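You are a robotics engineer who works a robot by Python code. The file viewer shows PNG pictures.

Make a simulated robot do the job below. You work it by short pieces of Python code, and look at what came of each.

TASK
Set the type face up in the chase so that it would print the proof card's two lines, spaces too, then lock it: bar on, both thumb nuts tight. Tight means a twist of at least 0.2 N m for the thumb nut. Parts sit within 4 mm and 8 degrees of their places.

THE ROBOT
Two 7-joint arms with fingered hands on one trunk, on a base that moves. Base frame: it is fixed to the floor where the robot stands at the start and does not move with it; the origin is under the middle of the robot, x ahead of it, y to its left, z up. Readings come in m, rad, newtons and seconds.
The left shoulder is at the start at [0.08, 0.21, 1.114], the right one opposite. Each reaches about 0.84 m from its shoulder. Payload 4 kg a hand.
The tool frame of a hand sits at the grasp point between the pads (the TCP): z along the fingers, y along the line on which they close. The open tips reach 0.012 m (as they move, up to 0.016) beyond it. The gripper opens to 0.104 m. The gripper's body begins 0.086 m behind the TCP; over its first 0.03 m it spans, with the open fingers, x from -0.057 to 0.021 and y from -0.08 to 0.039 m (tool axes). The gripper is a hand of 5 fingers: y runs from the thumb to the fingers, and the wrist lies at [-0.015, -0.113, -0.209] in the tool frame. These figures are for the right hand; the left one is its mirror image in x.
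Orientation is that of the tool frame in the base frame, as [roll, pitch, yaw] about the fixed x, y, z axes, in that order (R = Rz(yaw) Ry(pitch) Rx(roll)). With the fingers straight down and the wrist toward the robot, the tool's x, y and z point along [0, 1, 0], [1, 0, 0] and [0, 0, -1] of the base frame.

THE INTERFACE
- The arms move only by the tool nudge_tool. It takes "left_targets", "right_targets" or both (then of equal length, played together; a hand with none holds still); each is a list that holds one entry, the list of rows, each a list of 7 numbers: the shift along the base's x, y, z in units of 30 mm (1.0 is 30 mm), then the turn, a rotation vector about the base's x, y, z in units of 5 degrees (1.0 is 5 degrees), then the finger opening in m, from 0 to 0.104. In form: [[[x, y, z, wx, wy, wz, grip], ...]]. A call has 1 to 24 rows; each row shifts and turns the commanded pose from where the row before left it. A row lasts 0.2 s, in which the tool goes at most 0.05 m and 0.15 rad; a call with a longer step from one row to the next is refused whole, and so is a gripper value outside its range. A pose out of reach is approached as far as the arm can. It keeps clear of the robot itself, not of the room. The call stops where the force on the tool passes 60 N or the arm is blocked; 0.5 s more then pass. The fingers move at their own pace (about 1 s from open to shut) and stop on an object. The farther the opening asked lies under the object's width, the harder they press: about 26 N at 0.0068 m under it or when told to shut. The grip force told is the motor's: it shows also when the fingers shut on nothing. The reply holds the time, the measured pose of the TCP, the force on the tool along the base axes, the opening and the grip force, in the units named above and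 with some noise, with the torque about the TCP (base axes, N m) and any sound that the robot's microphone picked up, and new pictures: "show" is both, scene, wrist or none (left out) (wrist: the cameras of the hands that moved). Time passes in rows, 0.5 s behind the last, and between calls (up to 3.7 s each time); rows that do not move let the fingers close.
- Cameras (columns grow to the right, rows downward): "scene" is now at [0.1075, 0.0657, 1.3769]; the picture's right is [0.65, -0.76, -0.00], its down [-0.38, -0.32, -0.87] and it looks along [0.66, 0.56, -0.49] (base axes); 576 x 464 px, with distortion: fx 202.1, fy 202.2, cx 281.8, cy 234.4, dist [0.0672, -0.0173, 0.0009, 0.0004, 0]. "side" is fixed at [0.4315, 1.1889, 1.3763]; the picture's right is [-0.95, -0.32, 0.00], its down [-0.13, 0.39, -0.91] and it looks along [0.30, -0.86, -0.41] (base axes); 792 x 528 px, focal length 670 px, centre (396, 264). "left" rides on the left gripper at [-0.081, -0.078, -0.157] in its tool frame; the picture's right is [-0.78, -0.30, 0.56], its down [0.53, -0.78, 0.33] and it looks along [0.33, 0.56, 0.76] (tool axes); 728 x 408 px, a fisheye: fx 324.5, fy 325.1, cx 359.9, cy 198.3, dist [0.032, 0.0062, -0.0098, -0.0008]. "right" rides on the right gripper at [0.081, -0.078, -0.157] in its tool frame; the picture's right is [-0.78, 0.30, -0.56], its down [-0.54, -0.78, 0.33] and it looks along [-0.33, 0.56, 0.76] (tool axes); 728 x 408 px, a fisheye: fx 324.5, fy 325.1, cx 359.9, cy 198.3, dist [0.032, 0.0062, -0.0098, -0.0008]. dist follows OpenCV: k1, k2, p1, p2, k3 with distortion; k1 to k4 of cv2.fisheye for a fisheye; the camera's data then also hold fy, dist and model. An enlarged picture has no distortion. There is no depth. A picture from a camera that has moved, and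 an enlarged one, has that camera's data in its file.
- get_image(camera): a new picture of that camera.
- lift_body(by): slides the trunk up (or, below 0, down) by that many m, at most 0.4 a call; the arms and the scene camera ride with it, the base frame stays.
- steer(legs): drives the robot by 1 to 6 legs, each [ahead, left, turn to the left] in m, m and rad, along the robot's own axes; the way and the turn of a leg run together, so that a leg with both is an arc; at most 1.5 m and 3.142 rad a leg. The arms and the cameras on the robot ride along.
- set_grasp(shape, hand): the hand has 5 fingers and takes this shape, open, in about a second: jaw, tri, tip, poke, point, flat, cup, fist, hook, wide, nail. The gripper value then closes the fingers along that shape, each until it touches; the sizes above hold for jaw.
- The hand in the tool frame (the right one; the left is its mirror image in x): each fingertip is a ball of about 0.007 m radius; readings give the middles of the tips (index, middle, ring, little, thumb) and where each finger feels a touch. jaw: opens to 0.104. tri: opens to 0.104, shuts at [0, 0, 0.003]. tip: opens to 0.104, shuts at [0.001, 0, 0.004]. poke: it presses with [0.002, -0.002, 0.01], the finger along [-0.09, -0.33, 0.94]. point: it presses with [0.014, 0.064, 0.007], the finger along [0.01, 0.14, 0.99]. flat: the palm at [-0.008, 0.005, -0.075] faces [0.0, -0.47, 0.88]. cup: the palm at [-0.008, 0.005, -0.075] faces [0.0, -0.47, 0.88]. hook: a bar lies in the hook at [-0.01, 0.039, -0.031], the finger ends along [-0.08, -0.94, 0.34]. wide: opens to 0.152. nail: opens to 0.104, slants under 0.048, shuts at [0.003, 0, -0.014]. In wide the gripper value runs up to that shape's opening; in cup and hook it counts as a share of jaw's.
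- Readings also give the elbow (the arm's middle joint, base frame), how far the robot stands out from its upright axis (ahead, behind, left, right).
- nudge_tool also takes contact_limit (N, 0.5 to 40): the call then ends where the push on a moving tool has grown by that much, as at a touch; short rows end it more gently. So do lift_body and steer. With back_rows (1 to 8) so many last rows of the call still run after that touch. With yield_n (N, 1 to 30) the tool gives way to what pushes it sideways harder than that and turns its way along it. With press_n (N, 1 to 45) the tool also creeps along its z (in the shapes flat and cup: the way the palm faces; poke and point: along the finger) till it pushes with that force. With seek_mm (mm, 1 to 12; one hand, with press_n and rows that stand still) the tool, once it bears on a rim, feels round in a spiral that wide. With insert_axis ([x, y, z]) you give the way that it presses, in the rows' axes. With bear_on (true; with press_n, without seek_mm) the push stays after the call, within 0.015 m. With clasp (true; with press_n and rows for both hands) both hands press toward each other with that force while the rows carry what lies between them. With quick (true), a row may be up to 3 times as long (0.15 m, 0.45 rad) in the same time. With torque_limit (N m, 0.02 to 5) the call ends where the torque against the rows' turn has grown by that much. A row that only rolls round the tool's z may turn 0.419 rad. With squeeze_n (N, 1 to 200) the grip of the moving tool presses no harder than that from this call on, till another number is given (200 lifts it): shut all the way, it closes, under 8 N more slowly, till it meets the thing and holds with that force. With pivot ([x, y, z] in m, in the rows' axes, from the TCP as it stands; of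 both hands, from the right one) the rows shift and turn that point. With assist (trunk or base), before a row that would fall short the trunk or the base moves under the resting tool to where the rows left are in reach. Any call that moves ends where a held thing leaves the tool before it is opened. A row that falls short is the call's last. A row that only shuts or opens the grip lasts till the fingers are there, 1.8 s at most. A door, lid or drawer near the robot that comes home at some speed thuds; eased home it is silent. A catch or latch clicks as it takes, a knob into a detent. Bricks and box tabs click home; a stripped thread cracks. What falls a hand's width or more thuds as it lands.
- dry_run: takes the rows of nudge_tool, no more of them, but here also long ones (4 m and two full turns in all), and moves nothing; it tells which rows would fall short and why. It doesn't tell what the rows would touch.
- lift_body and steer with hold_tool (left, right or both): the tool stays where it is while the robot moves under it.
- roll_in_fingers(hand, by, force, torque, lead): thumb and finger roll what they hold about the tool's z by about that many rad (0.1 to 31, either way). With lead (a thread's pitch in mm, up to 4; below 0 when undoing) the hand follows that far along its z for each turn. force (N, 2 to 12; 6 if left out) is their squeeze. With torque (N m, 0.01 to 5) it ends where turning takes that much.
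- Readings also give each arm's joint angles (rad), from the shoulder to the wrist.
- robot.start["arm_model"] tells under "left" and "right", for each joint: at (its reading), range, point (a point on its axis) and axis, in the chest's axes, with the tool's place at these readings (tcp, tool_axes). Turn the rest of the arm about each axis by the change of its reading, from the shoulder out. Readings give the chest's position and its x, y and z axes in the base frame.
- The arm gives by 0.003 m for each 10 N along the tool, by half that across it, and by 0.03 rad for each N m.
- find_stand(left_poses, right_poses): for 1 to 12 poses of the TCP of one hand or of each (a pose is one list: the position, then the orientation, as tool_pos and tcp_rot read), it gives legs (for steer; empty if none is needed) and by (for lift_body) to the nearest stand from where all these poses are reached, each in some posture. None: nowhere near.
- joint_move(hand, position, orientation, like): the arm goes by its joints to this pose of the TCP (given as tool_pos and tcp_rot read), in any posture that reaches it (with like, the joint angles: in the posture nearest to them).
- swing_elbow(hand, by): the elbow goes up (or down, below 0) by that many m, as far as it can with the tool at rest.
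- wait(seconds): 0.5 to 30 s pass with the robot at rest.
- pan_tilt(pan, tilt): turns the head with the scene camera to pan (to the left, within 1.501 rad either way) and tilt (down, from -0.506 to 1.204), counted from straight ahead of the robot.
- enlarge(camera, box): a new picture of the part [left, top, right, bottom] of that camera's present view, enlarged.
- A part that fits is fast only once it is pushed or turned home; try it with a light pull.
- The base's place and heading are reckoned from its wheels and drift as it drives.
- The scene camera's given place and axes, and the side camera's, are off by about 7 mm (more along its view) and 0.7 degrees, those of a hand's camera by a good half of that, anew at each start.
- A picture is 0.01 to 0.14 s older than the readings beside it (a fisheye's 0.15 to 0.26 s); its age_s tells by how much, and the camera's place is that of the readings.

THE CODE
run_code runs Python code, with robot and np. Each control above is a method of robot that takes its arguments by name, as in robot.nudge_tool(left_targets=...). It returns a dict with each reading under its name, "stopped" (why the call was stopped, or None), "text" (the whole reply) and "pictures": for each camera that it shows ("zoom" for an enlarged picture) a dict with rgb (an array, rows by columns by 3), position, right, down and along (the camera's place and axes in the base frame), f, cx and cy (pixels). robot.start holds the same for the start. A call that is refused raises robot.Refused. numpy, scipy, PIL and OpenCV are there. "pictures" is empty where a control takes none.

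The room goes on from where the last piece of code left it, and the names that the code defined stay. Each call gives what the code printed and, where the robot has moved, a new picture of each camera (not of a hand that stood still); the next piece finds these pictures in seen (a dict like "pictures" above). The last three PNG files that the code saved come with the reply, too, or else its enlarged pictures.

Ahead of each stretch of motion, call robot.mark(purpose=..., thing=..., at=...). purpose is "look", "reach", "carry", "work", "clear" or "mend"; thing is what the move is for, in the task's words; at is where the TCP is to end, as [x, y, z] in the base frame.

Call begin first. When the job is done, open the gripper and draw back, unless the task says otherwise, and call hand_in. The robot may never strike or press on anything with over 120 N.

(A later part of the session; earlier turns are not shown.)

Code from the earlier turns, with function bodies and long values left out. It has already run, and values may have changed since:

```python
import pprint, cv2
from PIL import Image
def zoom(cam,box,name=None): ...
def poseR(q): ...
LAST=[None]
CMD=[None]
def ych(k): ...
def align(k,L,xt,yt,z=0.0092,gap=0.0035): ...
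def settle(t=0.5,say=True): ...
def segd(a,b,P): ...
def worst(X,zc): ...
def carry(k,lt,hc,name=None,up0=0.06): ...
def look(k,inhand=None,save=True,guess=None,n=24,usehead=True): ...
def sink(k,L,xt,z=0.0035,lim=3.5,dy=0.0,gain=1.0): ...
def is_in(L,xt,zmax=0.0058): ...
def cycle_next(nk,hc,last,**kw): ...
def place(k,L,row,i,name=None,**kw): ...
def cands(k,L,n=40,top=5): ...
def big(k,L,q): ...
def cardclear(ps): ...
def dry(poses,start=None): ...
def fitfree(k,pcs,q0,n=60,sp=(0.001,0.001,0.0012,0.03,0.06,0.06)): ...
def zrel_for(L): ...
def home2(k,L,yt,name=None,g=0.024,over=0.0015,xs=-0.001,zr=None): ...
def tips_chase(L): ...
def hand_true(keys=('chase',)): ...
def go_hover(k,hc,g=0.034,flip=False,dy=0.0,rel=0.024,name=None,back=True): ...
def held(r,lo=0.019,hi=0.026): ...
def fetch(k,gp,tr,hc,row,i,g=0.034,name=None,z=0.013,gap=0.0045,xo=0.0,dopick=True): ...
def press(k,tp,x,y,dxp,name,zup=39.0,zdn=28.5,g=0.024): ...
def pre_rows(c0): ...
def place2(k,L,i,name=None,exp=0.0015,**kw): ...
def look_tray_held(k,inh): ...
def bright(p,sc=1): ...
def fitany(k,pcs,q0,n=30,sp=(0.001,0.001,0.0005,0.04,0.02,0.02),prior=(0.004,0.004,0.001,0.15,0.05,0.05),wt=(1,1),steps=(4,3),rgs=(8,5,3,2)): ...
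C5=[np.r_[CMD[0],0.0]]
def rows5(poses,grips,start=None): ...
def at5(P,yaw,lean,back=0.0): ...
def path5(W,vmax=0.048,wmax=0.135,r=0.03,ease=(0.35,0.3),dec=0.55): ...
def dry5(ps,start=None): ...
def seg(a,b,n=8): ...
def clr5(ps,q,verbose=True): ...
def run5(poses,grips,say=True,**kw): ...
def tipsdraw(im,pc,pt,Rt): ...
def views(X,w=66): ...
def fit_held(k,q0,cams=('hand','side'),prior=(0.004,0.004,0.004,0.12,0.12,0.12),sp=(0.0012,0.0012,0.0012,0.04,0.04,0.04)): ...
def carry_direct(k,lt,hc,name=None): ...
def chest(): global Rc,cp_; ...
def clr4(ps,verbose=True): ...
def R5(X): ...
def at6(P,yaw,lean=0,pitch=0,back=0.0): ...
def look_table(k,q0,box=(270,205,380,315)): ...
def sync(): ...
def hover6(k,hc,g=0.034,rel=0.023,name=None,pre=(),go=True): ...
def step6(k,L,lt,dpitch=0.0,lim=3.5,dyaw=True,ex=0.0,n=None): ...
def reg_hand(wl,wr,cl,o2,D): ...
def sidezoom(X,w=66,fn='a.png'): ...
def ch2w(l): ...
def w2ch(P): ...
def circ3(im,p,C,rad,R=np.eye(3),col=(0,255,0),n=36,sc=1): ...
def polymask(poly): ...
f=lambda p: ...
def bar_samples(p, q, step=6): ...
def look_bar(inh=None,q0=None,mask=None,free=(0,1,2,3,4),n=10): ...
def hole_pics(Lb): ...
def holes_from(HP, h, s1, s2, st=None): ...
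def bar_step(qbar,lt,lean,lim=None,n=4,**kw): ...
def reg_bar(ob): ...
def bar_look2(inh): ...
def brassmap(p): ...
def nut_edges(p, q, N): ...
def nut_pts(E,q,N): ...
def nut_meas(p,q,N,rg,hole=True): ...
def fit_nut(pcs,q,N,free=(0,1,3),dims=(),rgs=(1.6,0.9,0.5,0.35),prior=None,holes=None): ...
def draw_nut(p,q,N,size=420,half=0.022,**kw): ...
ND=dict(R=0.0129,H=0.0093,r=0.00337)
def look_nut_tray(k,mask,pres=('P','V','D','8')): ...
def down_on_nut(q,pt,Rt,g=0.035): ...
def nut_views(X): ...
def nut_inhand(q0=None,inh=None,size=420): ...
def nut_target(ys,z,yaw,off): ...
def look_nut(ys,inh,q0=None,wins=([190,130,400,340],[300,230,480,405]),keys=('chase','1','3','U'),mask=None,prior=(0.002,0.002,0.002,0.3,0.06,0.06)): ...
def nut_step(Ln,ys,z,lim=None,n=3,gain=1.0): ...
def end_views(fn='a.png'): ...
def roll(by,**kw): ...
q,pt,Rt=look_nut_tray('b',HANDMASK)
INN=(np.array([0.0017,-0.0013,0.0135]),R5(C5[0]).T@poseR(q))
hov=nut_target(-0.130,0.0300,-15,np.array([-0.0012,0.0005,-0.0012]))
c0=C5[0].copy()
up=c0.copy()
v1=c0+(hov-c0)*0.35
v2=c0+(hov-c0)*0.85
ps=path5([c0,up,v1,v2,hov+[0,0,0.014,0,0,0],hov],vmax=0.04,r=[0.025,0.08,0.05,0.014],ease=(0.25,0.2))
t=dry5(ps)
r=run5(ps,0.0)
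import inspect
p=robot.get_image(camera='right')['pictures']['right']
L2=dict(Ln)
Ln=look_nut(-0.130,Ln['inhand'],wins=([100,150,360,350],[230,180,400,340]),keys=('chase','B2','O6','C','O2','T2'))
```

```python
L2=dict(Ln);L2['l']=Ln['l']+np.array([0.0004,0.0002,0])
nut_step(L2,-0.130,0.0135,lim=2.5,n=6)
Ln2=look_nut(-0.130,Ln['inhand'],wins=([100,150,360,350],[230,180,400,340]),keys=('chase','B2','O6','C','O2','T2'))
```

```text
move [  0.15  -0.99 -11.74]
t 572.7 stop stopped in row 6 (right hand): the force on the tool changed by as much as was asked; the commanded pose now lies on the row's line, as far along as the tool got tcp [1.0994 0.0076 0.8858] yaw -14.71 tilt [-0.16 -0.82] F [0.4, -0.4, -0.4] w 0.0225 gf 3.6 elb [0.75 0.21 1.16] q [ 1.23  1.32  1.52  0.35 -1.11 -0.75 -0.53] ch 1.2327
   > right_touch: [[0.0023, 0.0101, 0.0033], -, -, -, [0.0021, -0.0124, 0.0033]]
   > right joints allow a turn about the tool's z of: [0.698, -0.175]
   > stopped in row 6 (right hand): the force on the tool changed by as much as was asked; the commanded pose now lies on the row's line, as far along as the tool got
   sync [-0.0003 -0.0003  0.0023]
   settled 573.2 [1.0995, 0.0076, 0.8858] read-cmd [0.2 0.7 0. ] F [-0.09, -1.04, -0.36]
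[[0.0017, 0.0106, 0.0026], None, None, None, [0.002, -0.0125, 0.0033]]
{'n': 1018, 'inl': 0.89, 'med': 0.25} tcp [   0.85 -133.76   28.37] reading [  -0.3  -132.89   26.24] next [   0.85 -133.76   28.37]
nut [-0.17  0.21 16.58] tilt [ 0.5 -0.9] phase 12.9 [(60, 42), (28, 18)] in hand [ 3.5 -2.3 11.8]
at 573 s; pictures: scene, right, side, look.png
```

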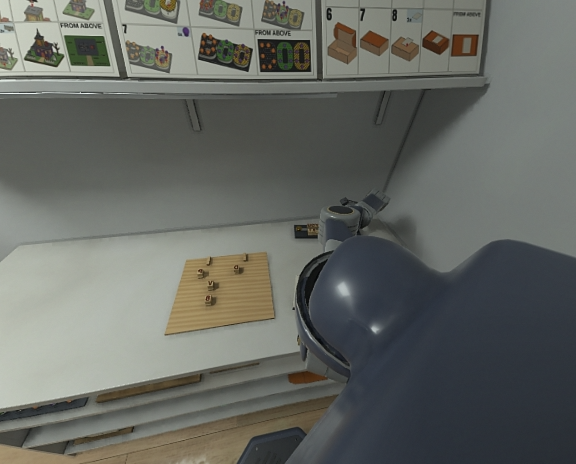

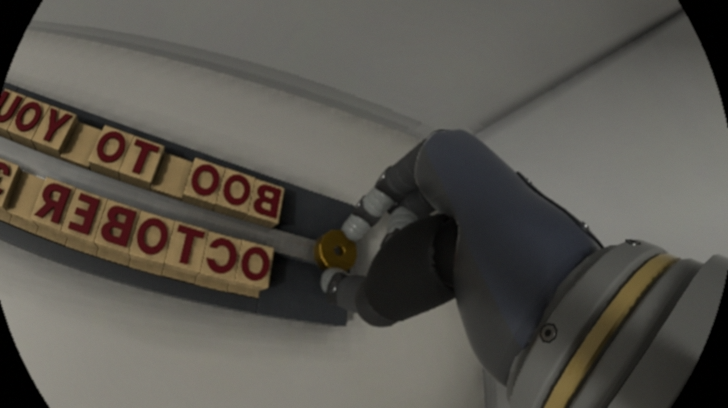

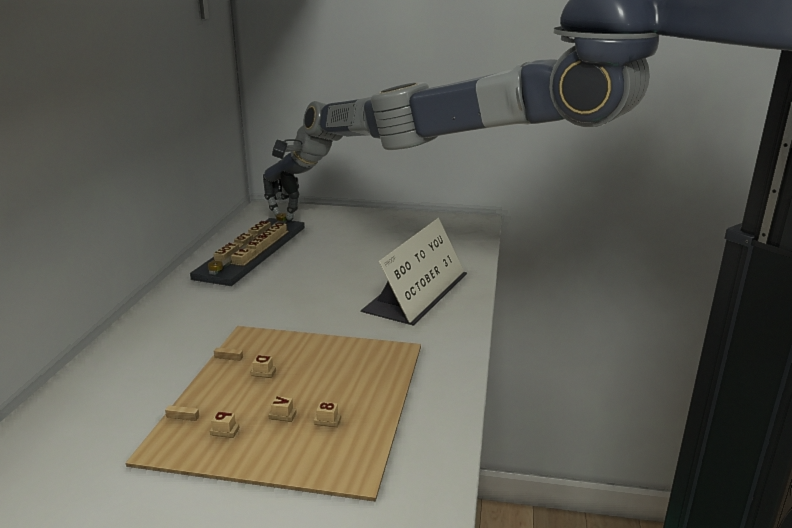

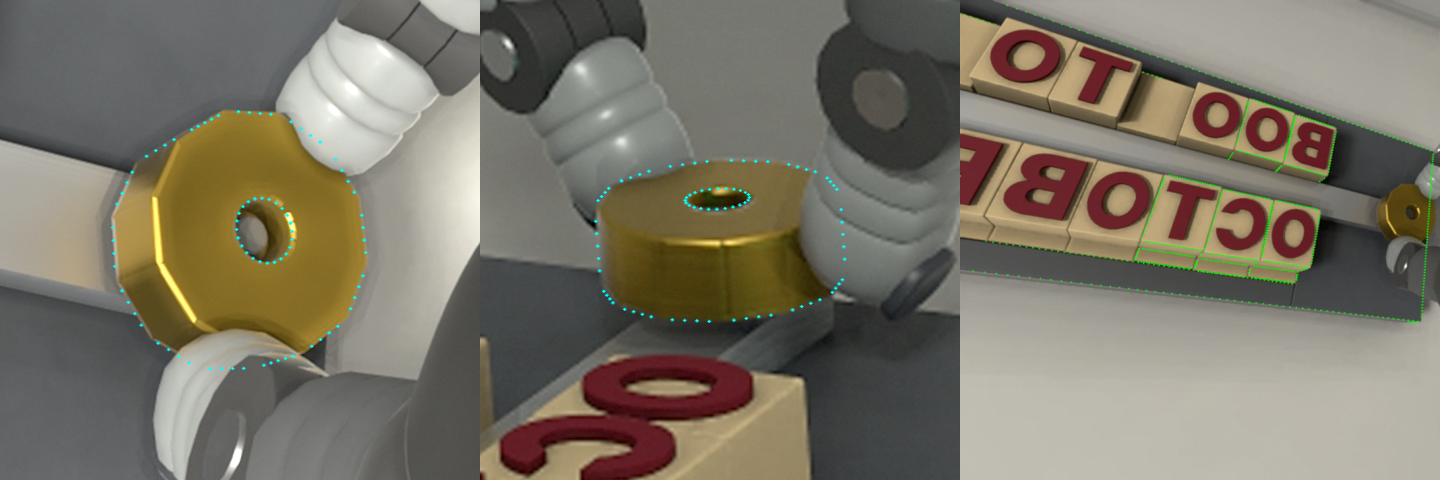

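```python
Rt=Ln2['Rt'];d=Rt@np.array([0.0019,-0.0014,0]);d[2]=-0.0028
X=C5[0].copy();X[:3]+=d;X[5]=-0.004
robot.mark(purpose='work',thing='thumb nut',at=[float(v) for v in X[:3]])
c0=C5[0].copy()
ps=[c0,c0+(X-c0)*0.3,c0+(X-c0)*0.7,X]
r=run5(ps,[0.031]*4)
settle()
Ln3=look_nut(-0.130,None,q0=Ln2['q'],wins=([100,150,360,350],[230,180,400,340]),keys=('chase','B2','O6','C','O2','T2'))
```

```text
t 575.1 stop None tcp [1.0977 0.0098 0.8833] yaw -14.66 tilt [-0.14 -0.3 ] F [-0.1, -0.1, -0.4] w 0.0324 gf 0.0 elb [0.76 0.21 1.16] q [ 1.22  1.31  1.51  0.35 -1.11 -0.75 -0.52] ch 1.2328
   > right joints allow a turn about the tool's z of: [0.698, -0.175]
   settled 575.6 [1.0977, 0.0103, 0.8834] read-cmd [-0.7  1.2  0.4] F [0.04, -0.34, -0.24]
{'n': 1049, 'inl': 0.89, 'med': 0.25} tcp [  -0.63 -130.81   25.36] reading [  -2.02 -130.14   23.84] next [  -0.63 -131.31   25.39]
nut [-0.11  0.25 16.59] tilt [ 0.1 -1. ] phase 12.2 [(58, 39), (22, 19)] in hand [1.2 0.2 8.8]
at 576 s; pictures: scene, right, side, look.png
```

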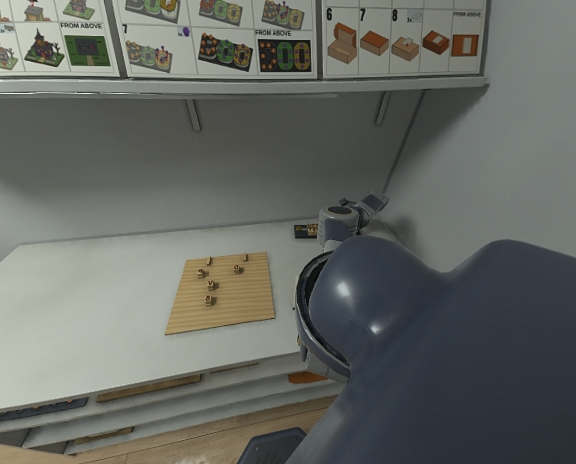

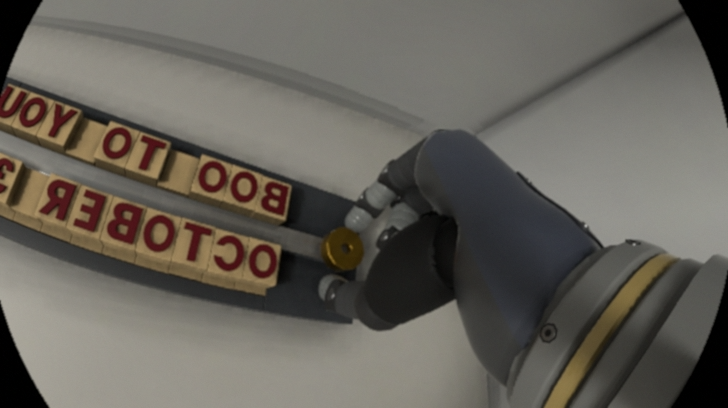

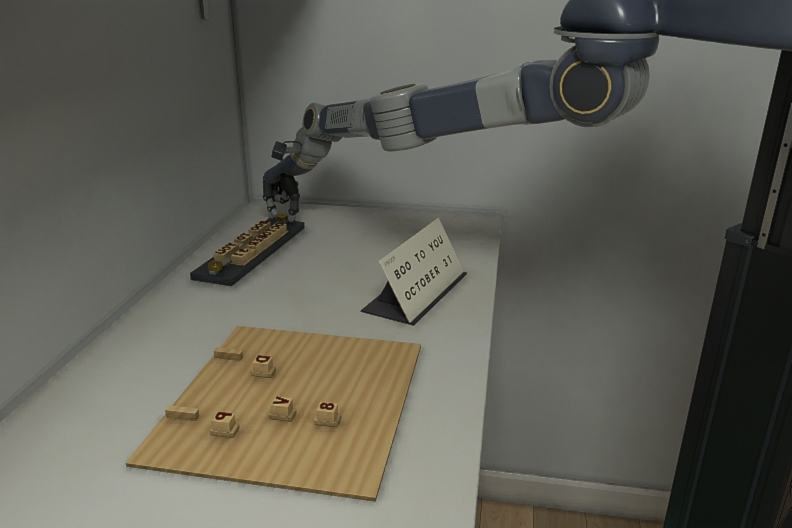

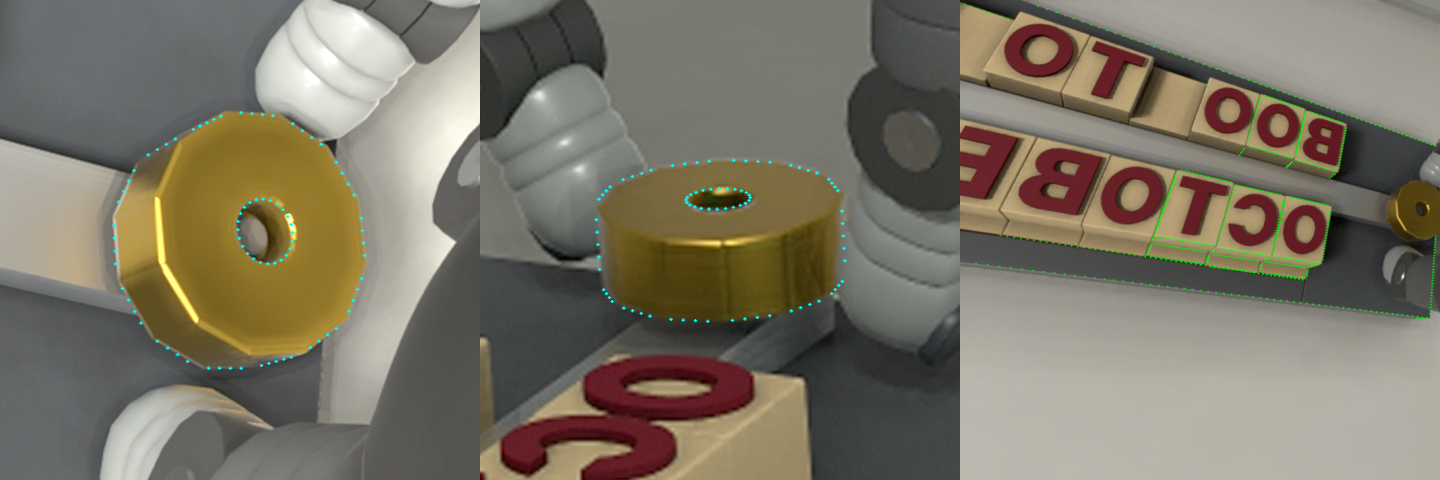

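```python
robot.mark(purpose='work',thing='thumb nut',at=[float(v) for v in (C5[0][:3]-[0,0,0.002])])
r=roll(13.0,force=5,torque=0.05,lead=1.1)
settle()
Ln4=look_nut(-0.130,None,q0=Ln3['q']-np.array([0,0,0.0022,0,0,0]),wins=([100,150,360,350],[230,180,400,340]),keys=('chase','B2','O6','C','O2','T2'))
```

```text
t 613.9 stopped None tcp [1.0977, 0.0089, 0.8805] [3.136, 0.002, 1.315] F [1.0, -0.4, -0.5] M [0.01, 0.04, 0.02] w 0.0324 | fingers rolled: 12.95 ; strokes: 18
   settled 614.4 [1.0977, 0.009, 0.8805] read-cmd [-0.7 -0.1 -2.5] F [0.26, 0.19, -0.2]
{'n': 1054, 'inl': 0.88, 'med': 0.29} tcp [  -0.81 -131.11   22.96] reading [  -2.06 -131.43   20.94] next [  -0.81 -131.11   22.96]
nut [-0.19  0.36 13.77] tilt [ 0.1 -1.6] phase 11.5 [(58, 41), (24, 17)] in hand [1.6 0.1 9.2]
at 614 s; pictures: scene, side, look.png
```

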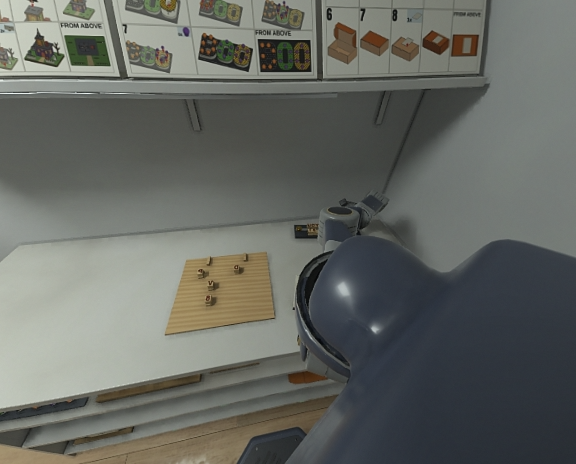

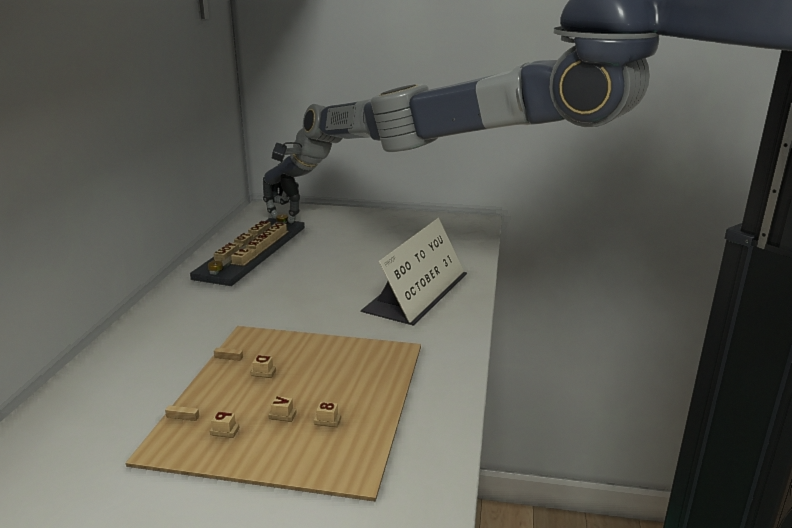

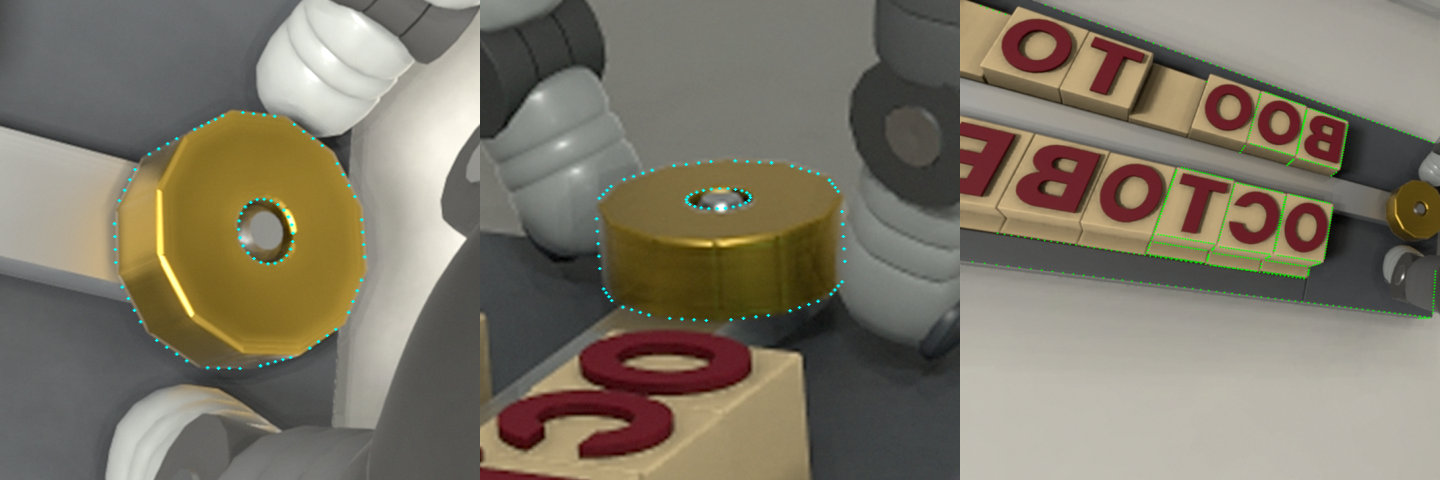

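```python
r=roll(4.0,force=6,torque=0.07,lead=1.1)
settle()
Ln5=look_nut(-0.130,None,q0=Ln4['q'],wins=([100,150,360,350],[230,180,400,340]),keys=('chase','B2','O6','C','O2','T2'))
end_views()
```

```text
t 621.7 stopped the twist at the wrist rose to the torque asked for tcp [1.0976, 0.0089, 0.8803] [3.136, 0.002, 1.315] F [-0.3, -0.2, 0.3] M [0.0, -0.03, 0.01] w 0.0286 | fingers rolled: 1.239 ; strokes: 2 ; stopped: the twist at the wrist rose to the torque asked for
   settled 622.2 [1.0977, 0.0091, 0.8804] read-cmd [-0.7 -0.  -2.6] F [0.16, -0.36, -0.07]
{'n': 1060, 'inl': 0.85, 'med': 0.38} tcp [  -0.95 -131.1    22.79] reading [  -2.06 -131.33   20.84] next [  -0.96 -131.1    22.79]
nut [-0.22  0.46 13.74] tilt [-0.4 -1.8] phase 10.1 [(59, 45), (24, 20)] in hand [1.7 0.2 9. ]
at 622 s; pictures: scene, side, look.png, a.png
```

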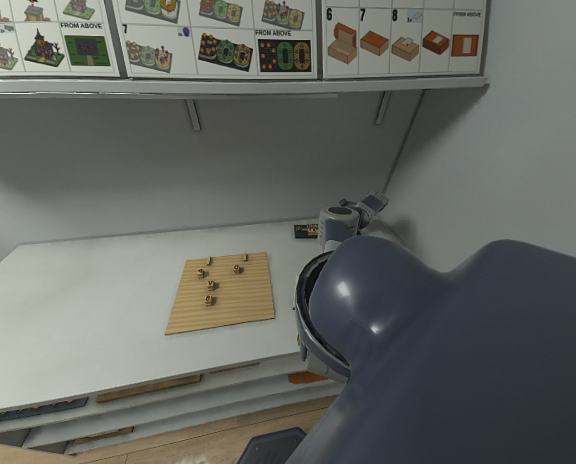

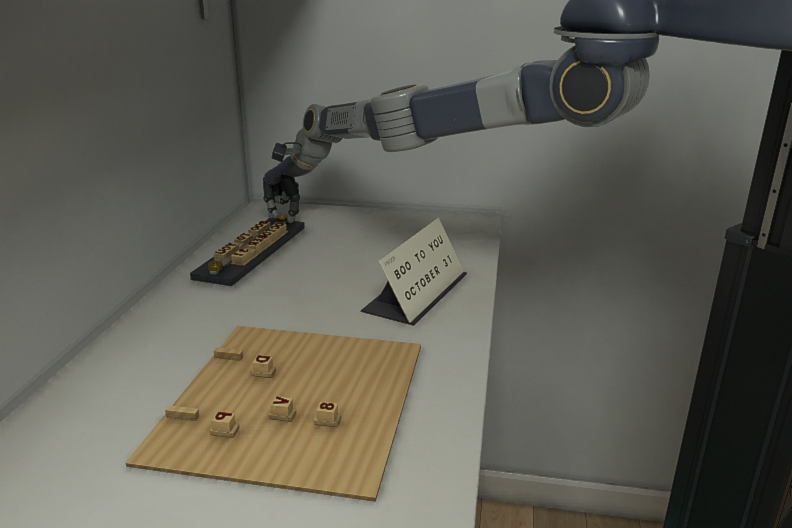

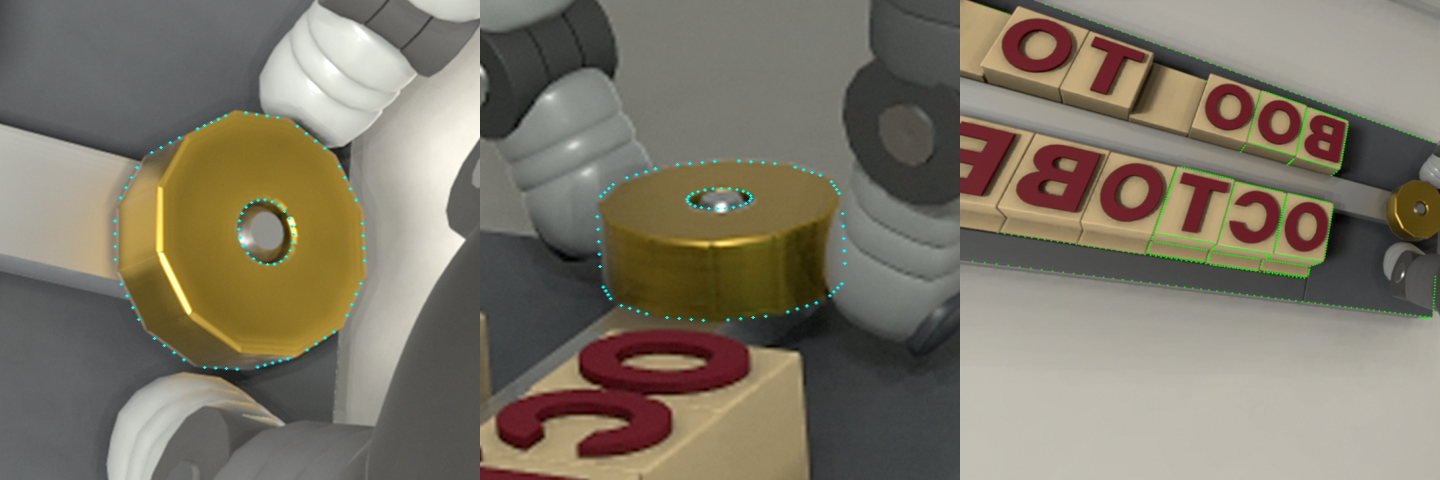

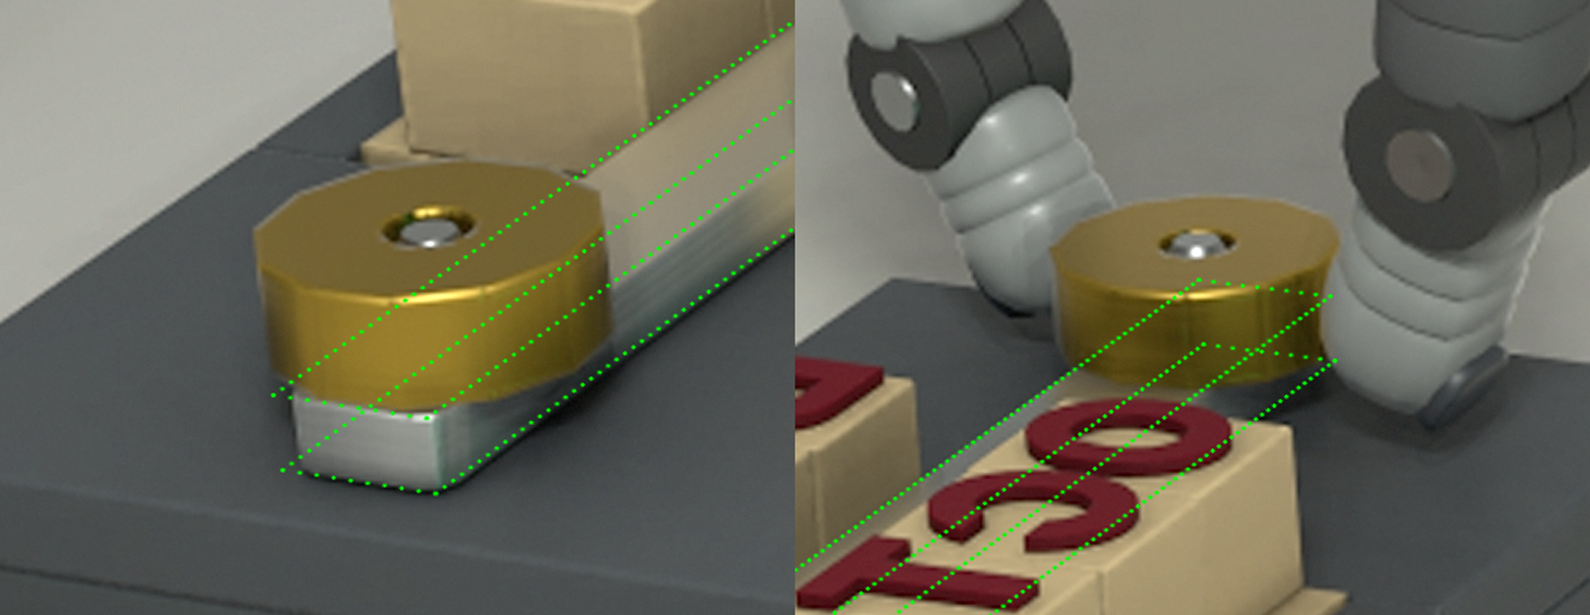

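```python
SIDE0=zoom('side',[170,190,320,290])
robot.mark(purpose='work',thing='thumb nut',at=[1.0977,0.0091,0.8803])
r=roll(1.5,force=12,torque=0.30,lead=1.1)
print(r['text'])
settle()
Ln6=look_nut(-0.130,None,q0=Ln5['q'],wins=([100,150,360,350],[230,180,400,340]),keys=('chase','B2','O6','C','O2','T2'))
S1_=zoom('side',[170,190,320,290])
Image.fromarray(np.hstack([bright(SIDE0),bright(S1_)])).save('a.png')
```

```text
t 665.8 stopped the twist at the wrist rose to the torque asked for tcp [1.0947, 0.0157, 0.8797] [3.136, 0.005, 1.649] F [0.5, -0.2, -0.2] M [0.07, -0.05, 0.0] w 0.0439 | fingers rolled: 1.117 ; strokes: 2 ; stopped: the twist at the wrist rose to the torque asked for
t: 665.8
left_tool_pos: [0.0336, 0.8583, 1.1259]
left_tcp_rot: [-3.138, 0.002, 2.53]
left_wrist_force: [0.4, -0.4, -0.2]
left_moment: [-0.02, 0.02, 0.01]
left_gripper_width: 0.1037
left_gripper_force: 0.1
left_shape: jaw
left_fingertips: [[-0.0062, 0.0582, 0.0034], [0.0109, 0.0593, 0.0037], [0.0285, 0.0597, -0.0004], [0.0432, 0.0565, -0.0194], [0.0002, -0.0588, 0.0015]]
left_joint angles: [-1.464, -1.103, 2.531, 1.833, 1.332, -1.913, -0.194]
left_elbow: [-0.1079, 0.6208, 1.0837]
right_tool_pos: [1.0947, 0.0157, 0.8797]
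right_tcp_rot: [3.136, 0.005, 1.649]
right_wrist_force: [0.5, -0.2, -0.2]
right_moment: [0.07, -0.05, 0.0]
right_gripper_width: 0.0439
right_gripper_force: 0.0
right_shape: tip
right_fingertips: [[-0.0002, 0.0277, 0.0036], [-0.0092, -0.0041, -0.0477], [-0.0247, -0.0075, -0.0552], [-0.0355, -0.008, -0.0617], [-0.0009, -0.0289, 0.0033]]
right_joint angles: [1.401, 1.319, 1.396, 0.099, -0.881, -0.843, -0.86]
right_elbow: [0.7401, 0.1597, 1.1554]
trunk travel left (down, up): [-0.609, 0.231]
robot x, y, heading: [0.2507, 0.3217, 0.959]
stands out: [0.392, 0.27, 0.55, 0.923]
chest position: [0.2528, 0.3202, 1.2328]
chest axes: [[0.5738, 0.819, -0.0012], [-0.819, 0.5738, 0.0007], [0.0012, 0.0006, 1.0]]
head pan, tilt: [-0.949, 0.721]
fingers rolled: 1.117
strokes: 2
stopped: the twist at the wrist rose to the torque asked for
   settled 666.3 [1.0948, 0.0157, 0.8798] read-cmd [-3.6  6.6 -3.2] F [-0.04, 0.1, -0.04]
{'n': 923, 'inl': 0.78, 'med': 0.4} tcp [  -4.12 -125.61   23.79] reading [  -4.76 -124.65   20.24] next [  -4.11 -125.61   23.8 ]
nut [-0.6   0.42 13.66] tilt [ 0.5 -1.8] phase 28.1 [(44, 35), (28, 22)] in hand [-4.1  3.2 10.2]
at 666 s; pictures: scene, right, side, look.png, a.png
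```

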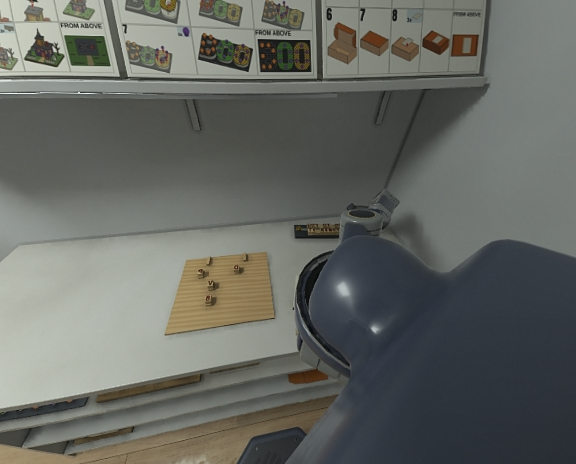

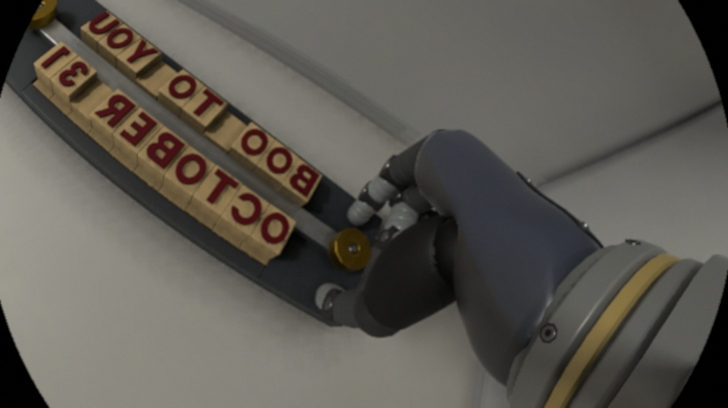

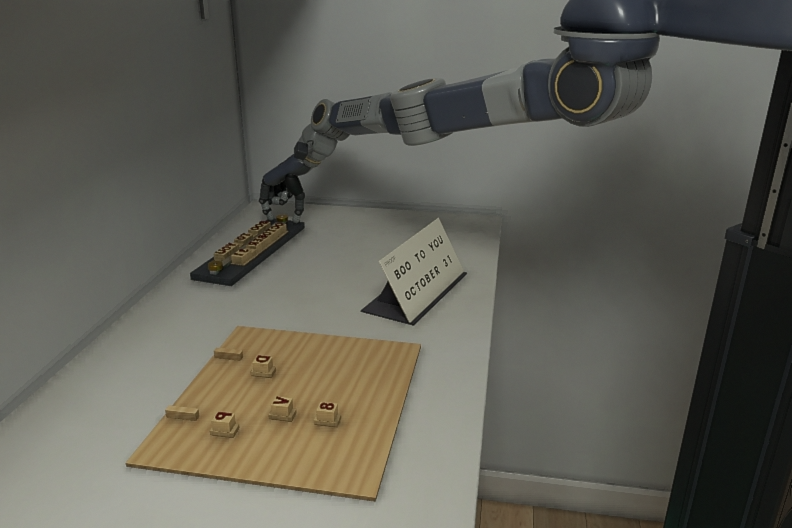

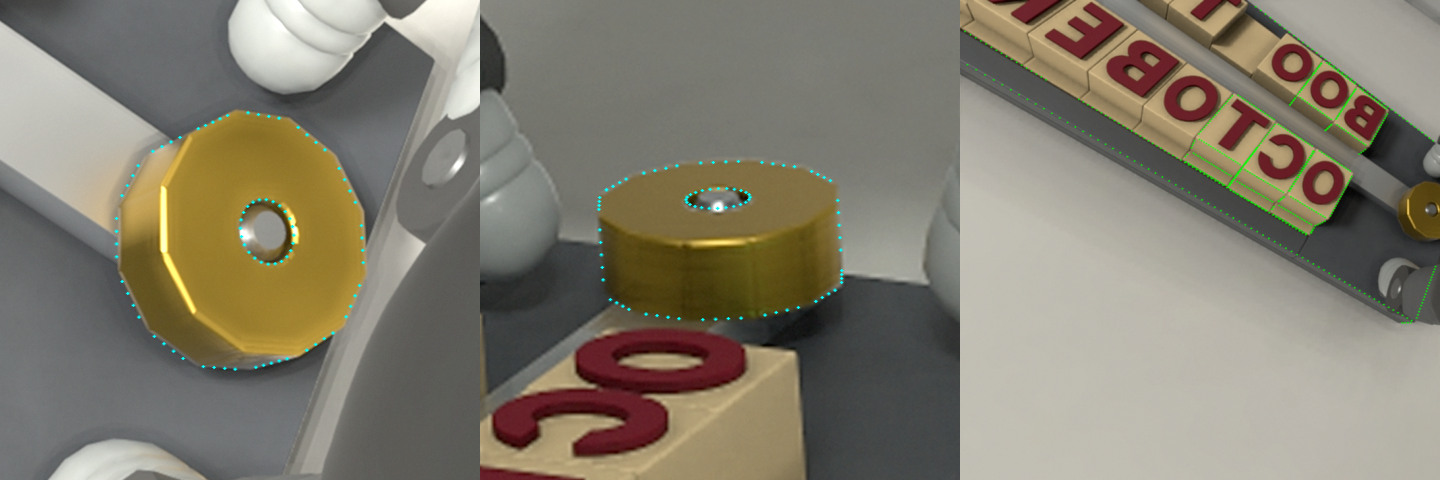

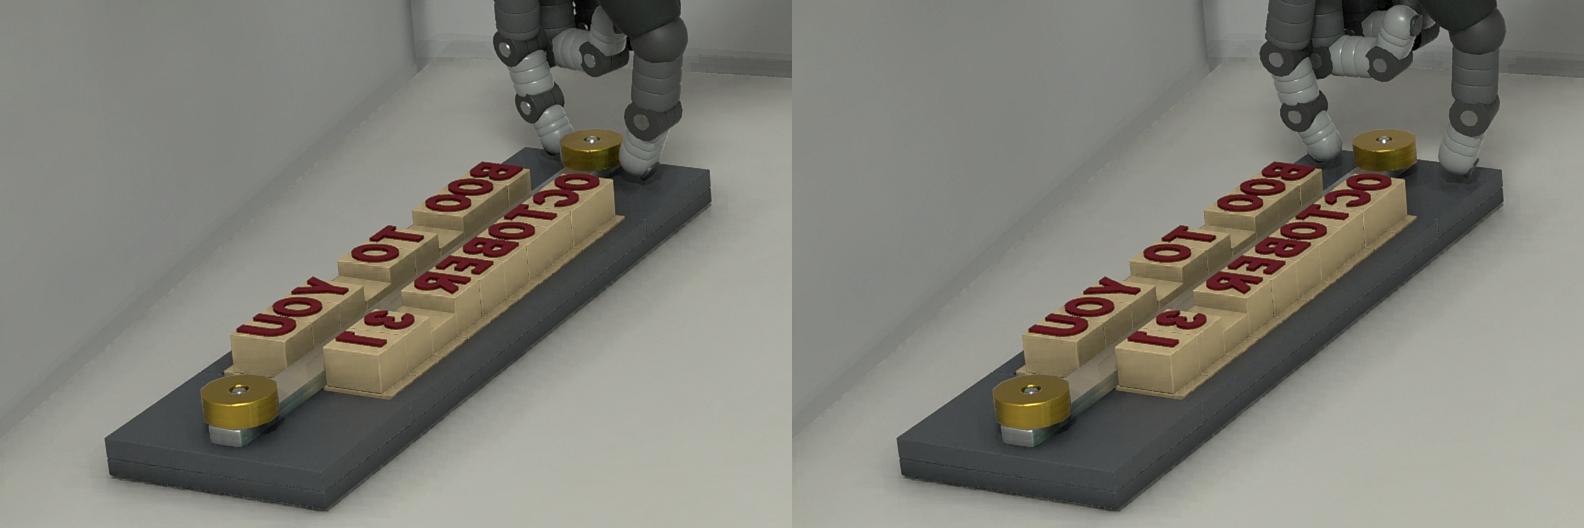

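```python
print(C5[0],CMD[0])
d=robot.dry_run(right_targets=[[[0,0,0,0,0,0,0.044]]]);print(d['text'])
```

```text
[ 1.0984  0.0091  0.883  -0.2618  0.     -0.004 ] [ 1.0984  0.0091  0.883  -0.2618]
every row is in reach
right fingertips at the last pose, as now bent (base frame): [[1.123, 0.017, 0.877], [1.092, 0.005, 0.928], [1.09, -0.011, 0.936], [1.09, -0.022, 0.943], [1.067, 0.011, 0.877]]
at 666 s; pictures: scene, side
```

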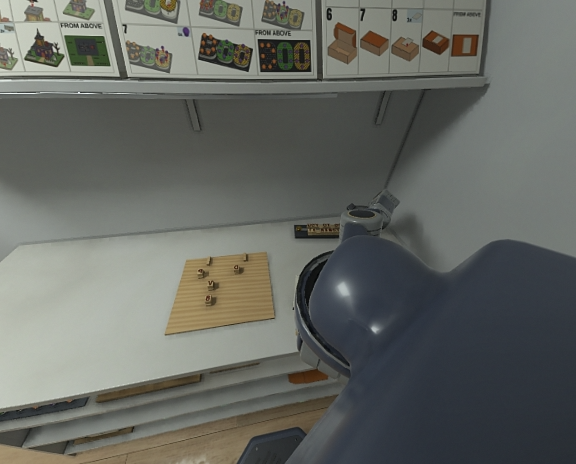

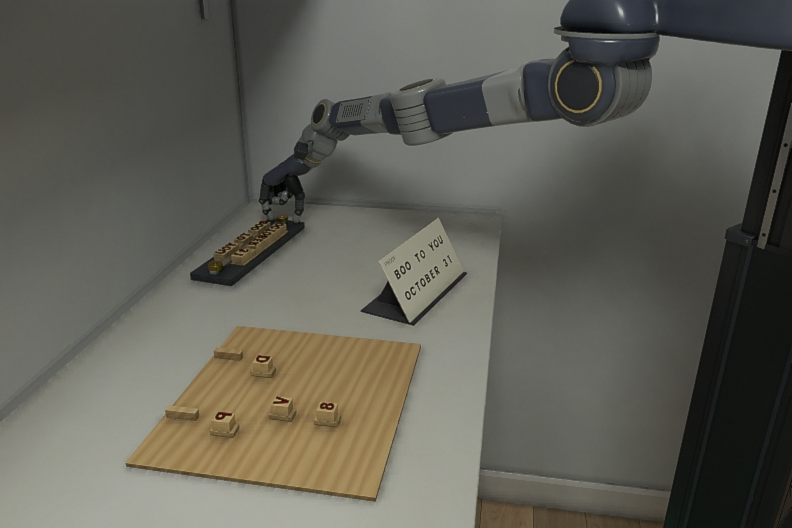

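```python
def sync6(n=10):
    out=[]
    for j in range(n):
        s=(j-(n-1)/2)*0.001/n;t=robot.dry_run(right_targets=[[[s/0.03]*3+[0,0,0,0.03]]])
        f=np.array([v for k,v in t.items() if 'fingertips' in k][0]);out.append(f-s)
    f=np.mean(out,0);tw=np.array(LAST[0]['right_fingertips'])
    from scipy.optimize import least_squares
    x0=np.r_[LAST[0]['right_tool_pos'],LAST[0]['right_tcp_rot'][2]-np.pi/2,0,0]
    s=least_squares(lambda X:(tw@R5(X).T+X[:3]-f).ravel(),x0)
    return s.x,np.abs(s.fun).max()
X,e=sync6();print(X,np.degrees(X[3:]),e,LAST[0]['right_tcp_rot'])
```

```text
[ 1.0953  0.0144  0.8806  0.0785 -0.0014 -0.0049] [ 4.496  -0.0828 -0.2779] 0.0003932506364569422 [3.134, 0.004, 1.648]
at 666 s; pictures: scene, side
```

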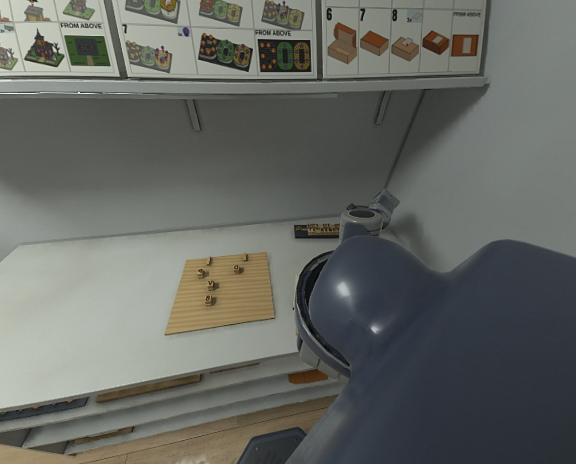

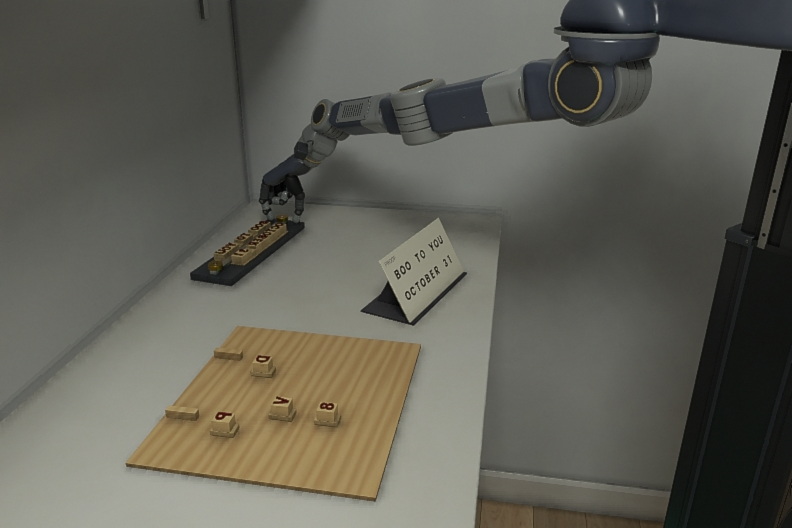

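```python
C5[0]=np.r_[X[:4],0,-0.004];CMD[0]=C5[0][:4].copy()
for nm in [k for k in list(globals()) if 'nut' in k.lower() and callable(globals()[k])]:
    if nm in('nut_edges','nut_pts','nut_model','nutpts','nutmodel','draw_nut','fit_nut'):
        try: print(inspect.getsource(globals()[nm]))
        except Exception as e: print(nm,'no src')
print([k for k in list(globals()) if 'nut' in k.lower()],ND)
T=lambda d:np.array([1.0984,0.0089,0.8803,np.radians(d),0,-0.004])
for d in(-5,-10,-17,-32,-45,-55,-62):
    print(d,dry5([T(d)]))
```

```text
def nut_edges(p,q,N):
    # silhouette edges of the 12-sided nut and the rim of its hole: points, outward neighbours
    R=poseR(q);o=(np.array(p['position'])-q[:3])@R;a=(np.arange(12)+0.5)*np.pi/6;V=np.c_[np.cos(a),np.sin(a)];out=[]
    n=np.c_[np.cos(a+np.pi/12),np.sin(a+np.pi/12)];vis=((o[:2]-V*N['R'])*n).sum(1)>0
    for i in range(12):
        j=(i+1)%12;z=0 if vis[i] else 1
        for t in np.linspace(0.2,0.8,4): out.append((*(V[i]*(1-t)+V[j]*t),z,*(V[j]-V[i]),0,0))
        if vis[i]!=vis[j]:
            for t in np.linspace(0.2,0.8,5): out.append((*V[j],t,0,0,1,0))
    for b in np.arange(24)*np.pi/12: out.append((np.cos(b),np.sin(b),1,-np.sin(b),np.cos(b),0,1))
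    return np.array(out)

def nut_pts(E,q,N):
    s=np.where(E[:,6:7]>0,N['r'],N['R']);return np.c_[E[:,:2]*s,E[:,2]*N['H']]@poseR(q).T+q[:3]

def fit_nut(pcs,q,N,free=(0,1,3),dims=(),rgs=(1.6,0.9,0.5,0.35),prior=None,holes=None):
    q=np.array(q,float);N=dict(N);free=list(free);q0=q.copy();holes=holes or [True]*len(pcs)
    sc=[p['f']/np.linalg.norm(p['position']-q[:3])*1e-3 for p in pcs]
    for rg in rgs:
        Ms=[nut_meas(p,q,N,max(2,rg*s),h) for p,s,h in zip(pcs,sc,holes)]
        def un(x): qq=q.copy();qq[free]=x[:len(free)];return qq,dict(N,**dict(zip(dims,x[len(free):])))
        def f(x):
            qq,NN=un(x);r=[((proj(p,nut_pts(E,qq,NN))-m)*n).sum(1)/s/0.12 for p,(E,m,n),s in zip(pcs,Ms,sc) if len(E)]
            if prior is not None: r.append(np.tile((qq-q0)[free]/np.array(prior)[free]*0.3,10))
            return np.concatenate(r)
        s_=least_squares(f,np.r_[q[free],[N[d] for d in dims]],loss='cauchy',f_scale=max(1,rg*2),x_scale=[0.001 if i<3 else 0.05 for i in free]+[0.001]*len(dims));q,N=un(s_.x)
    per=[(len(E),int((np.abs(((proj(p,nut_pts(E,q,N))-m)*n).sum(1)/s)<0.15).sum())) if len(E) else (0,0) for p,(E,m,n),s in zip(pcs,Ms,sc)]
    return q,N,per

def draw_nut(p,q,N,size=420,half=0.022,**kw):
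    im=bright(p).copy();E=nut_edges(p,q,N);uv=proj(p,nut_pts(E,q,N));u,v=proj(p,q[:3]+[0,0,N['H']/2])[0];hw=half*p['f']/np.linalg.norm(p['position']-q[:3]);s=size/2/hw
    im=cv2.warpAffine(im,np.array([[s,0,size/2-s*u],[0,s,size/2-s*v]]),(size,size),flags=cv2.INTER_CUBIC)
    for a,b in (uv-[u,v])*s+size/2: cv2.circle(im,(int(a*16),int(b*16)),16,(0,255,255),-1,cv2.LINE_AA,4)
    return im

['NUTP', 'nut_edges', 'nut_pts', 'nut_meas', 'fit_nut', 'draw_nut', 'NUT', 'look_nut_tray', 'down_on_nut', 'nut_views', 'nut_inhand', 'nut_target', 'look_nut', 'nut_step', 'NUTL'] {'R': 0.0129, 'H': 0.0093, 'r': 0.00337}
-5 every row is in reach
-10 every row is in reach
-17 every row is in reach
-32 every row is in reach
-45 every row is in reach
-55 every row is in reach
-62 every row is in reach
at 666 s; pictures: scene, side
```

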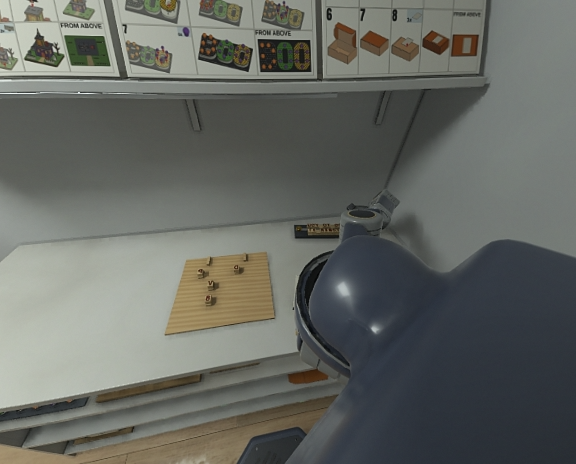

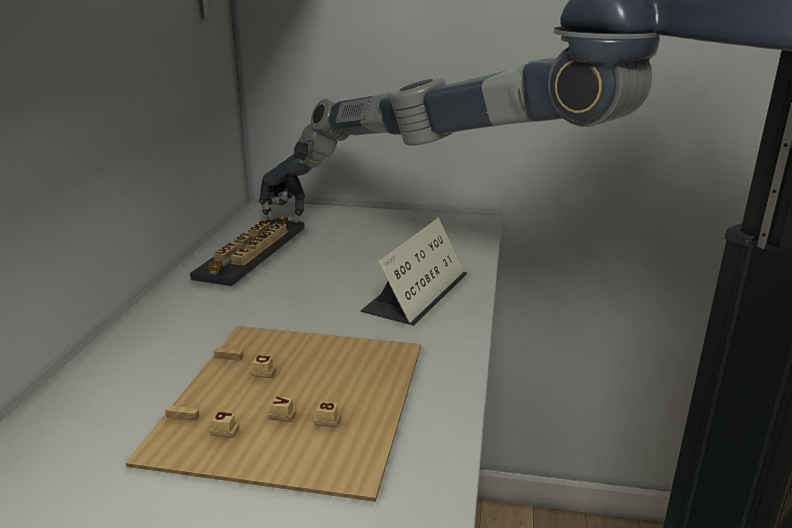

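```python
X=T(-9.5);X[:3]+=[-0.0002,-0.0003,0.0002]
robot.mark(purpose='work',thing='thumb nut',at=[float(v) for v in X[:3]])
c0=C5[0].copy();ps=[c0+(X-c0)*t for t in(0.25,0.65,0.92,1.0)]
r=run5(ps,[0.042,0.038,0.034,0.033])
settle()
Ln7=look_nut(-0.130,None,q0=Ln6['q'],wins=([100,150,360,350],[230,180,400,340]),keys=('chase','B2','O6','C','O2','T2'))
```

```text
t 667.5 stop None tcp [1.0987 0.0084 0.8799] yaw -9.44 tilt [-0.44 -0.54] F [-0.1, -0.7, -1.0] w 0.0325 gf 0.1 elb [0.75 0.19 1.15] q [ 1.27  1.29  1.36  0.3  -0.92 -0.78 -0.63] ch 1.2328
   > right joints allow a turn about the tool's z of: [0.873, -0.175]
   settled 668.0 [1.0987, 0.0087, 0.8797] read-cmd [ 0.5  0.1 -0.8] F [0.25, 0.16, -0.53]
{'n': 956, 'inl': 0.8, 'med': 0.48} tcp [  -0.76 -131.55   22.97] reading [  -1.07 -131.76   20.14] next [  -0.77 -131.55   22.97]
nut [-0.39  0.37 13.64] tilt [ 0.3 -1.6] phase 29.2 [(59, 43), (26, 21)] in hand [ 2.  -0.1  9.3]
at 668 s; pictures: scene, right, side, look.png
```

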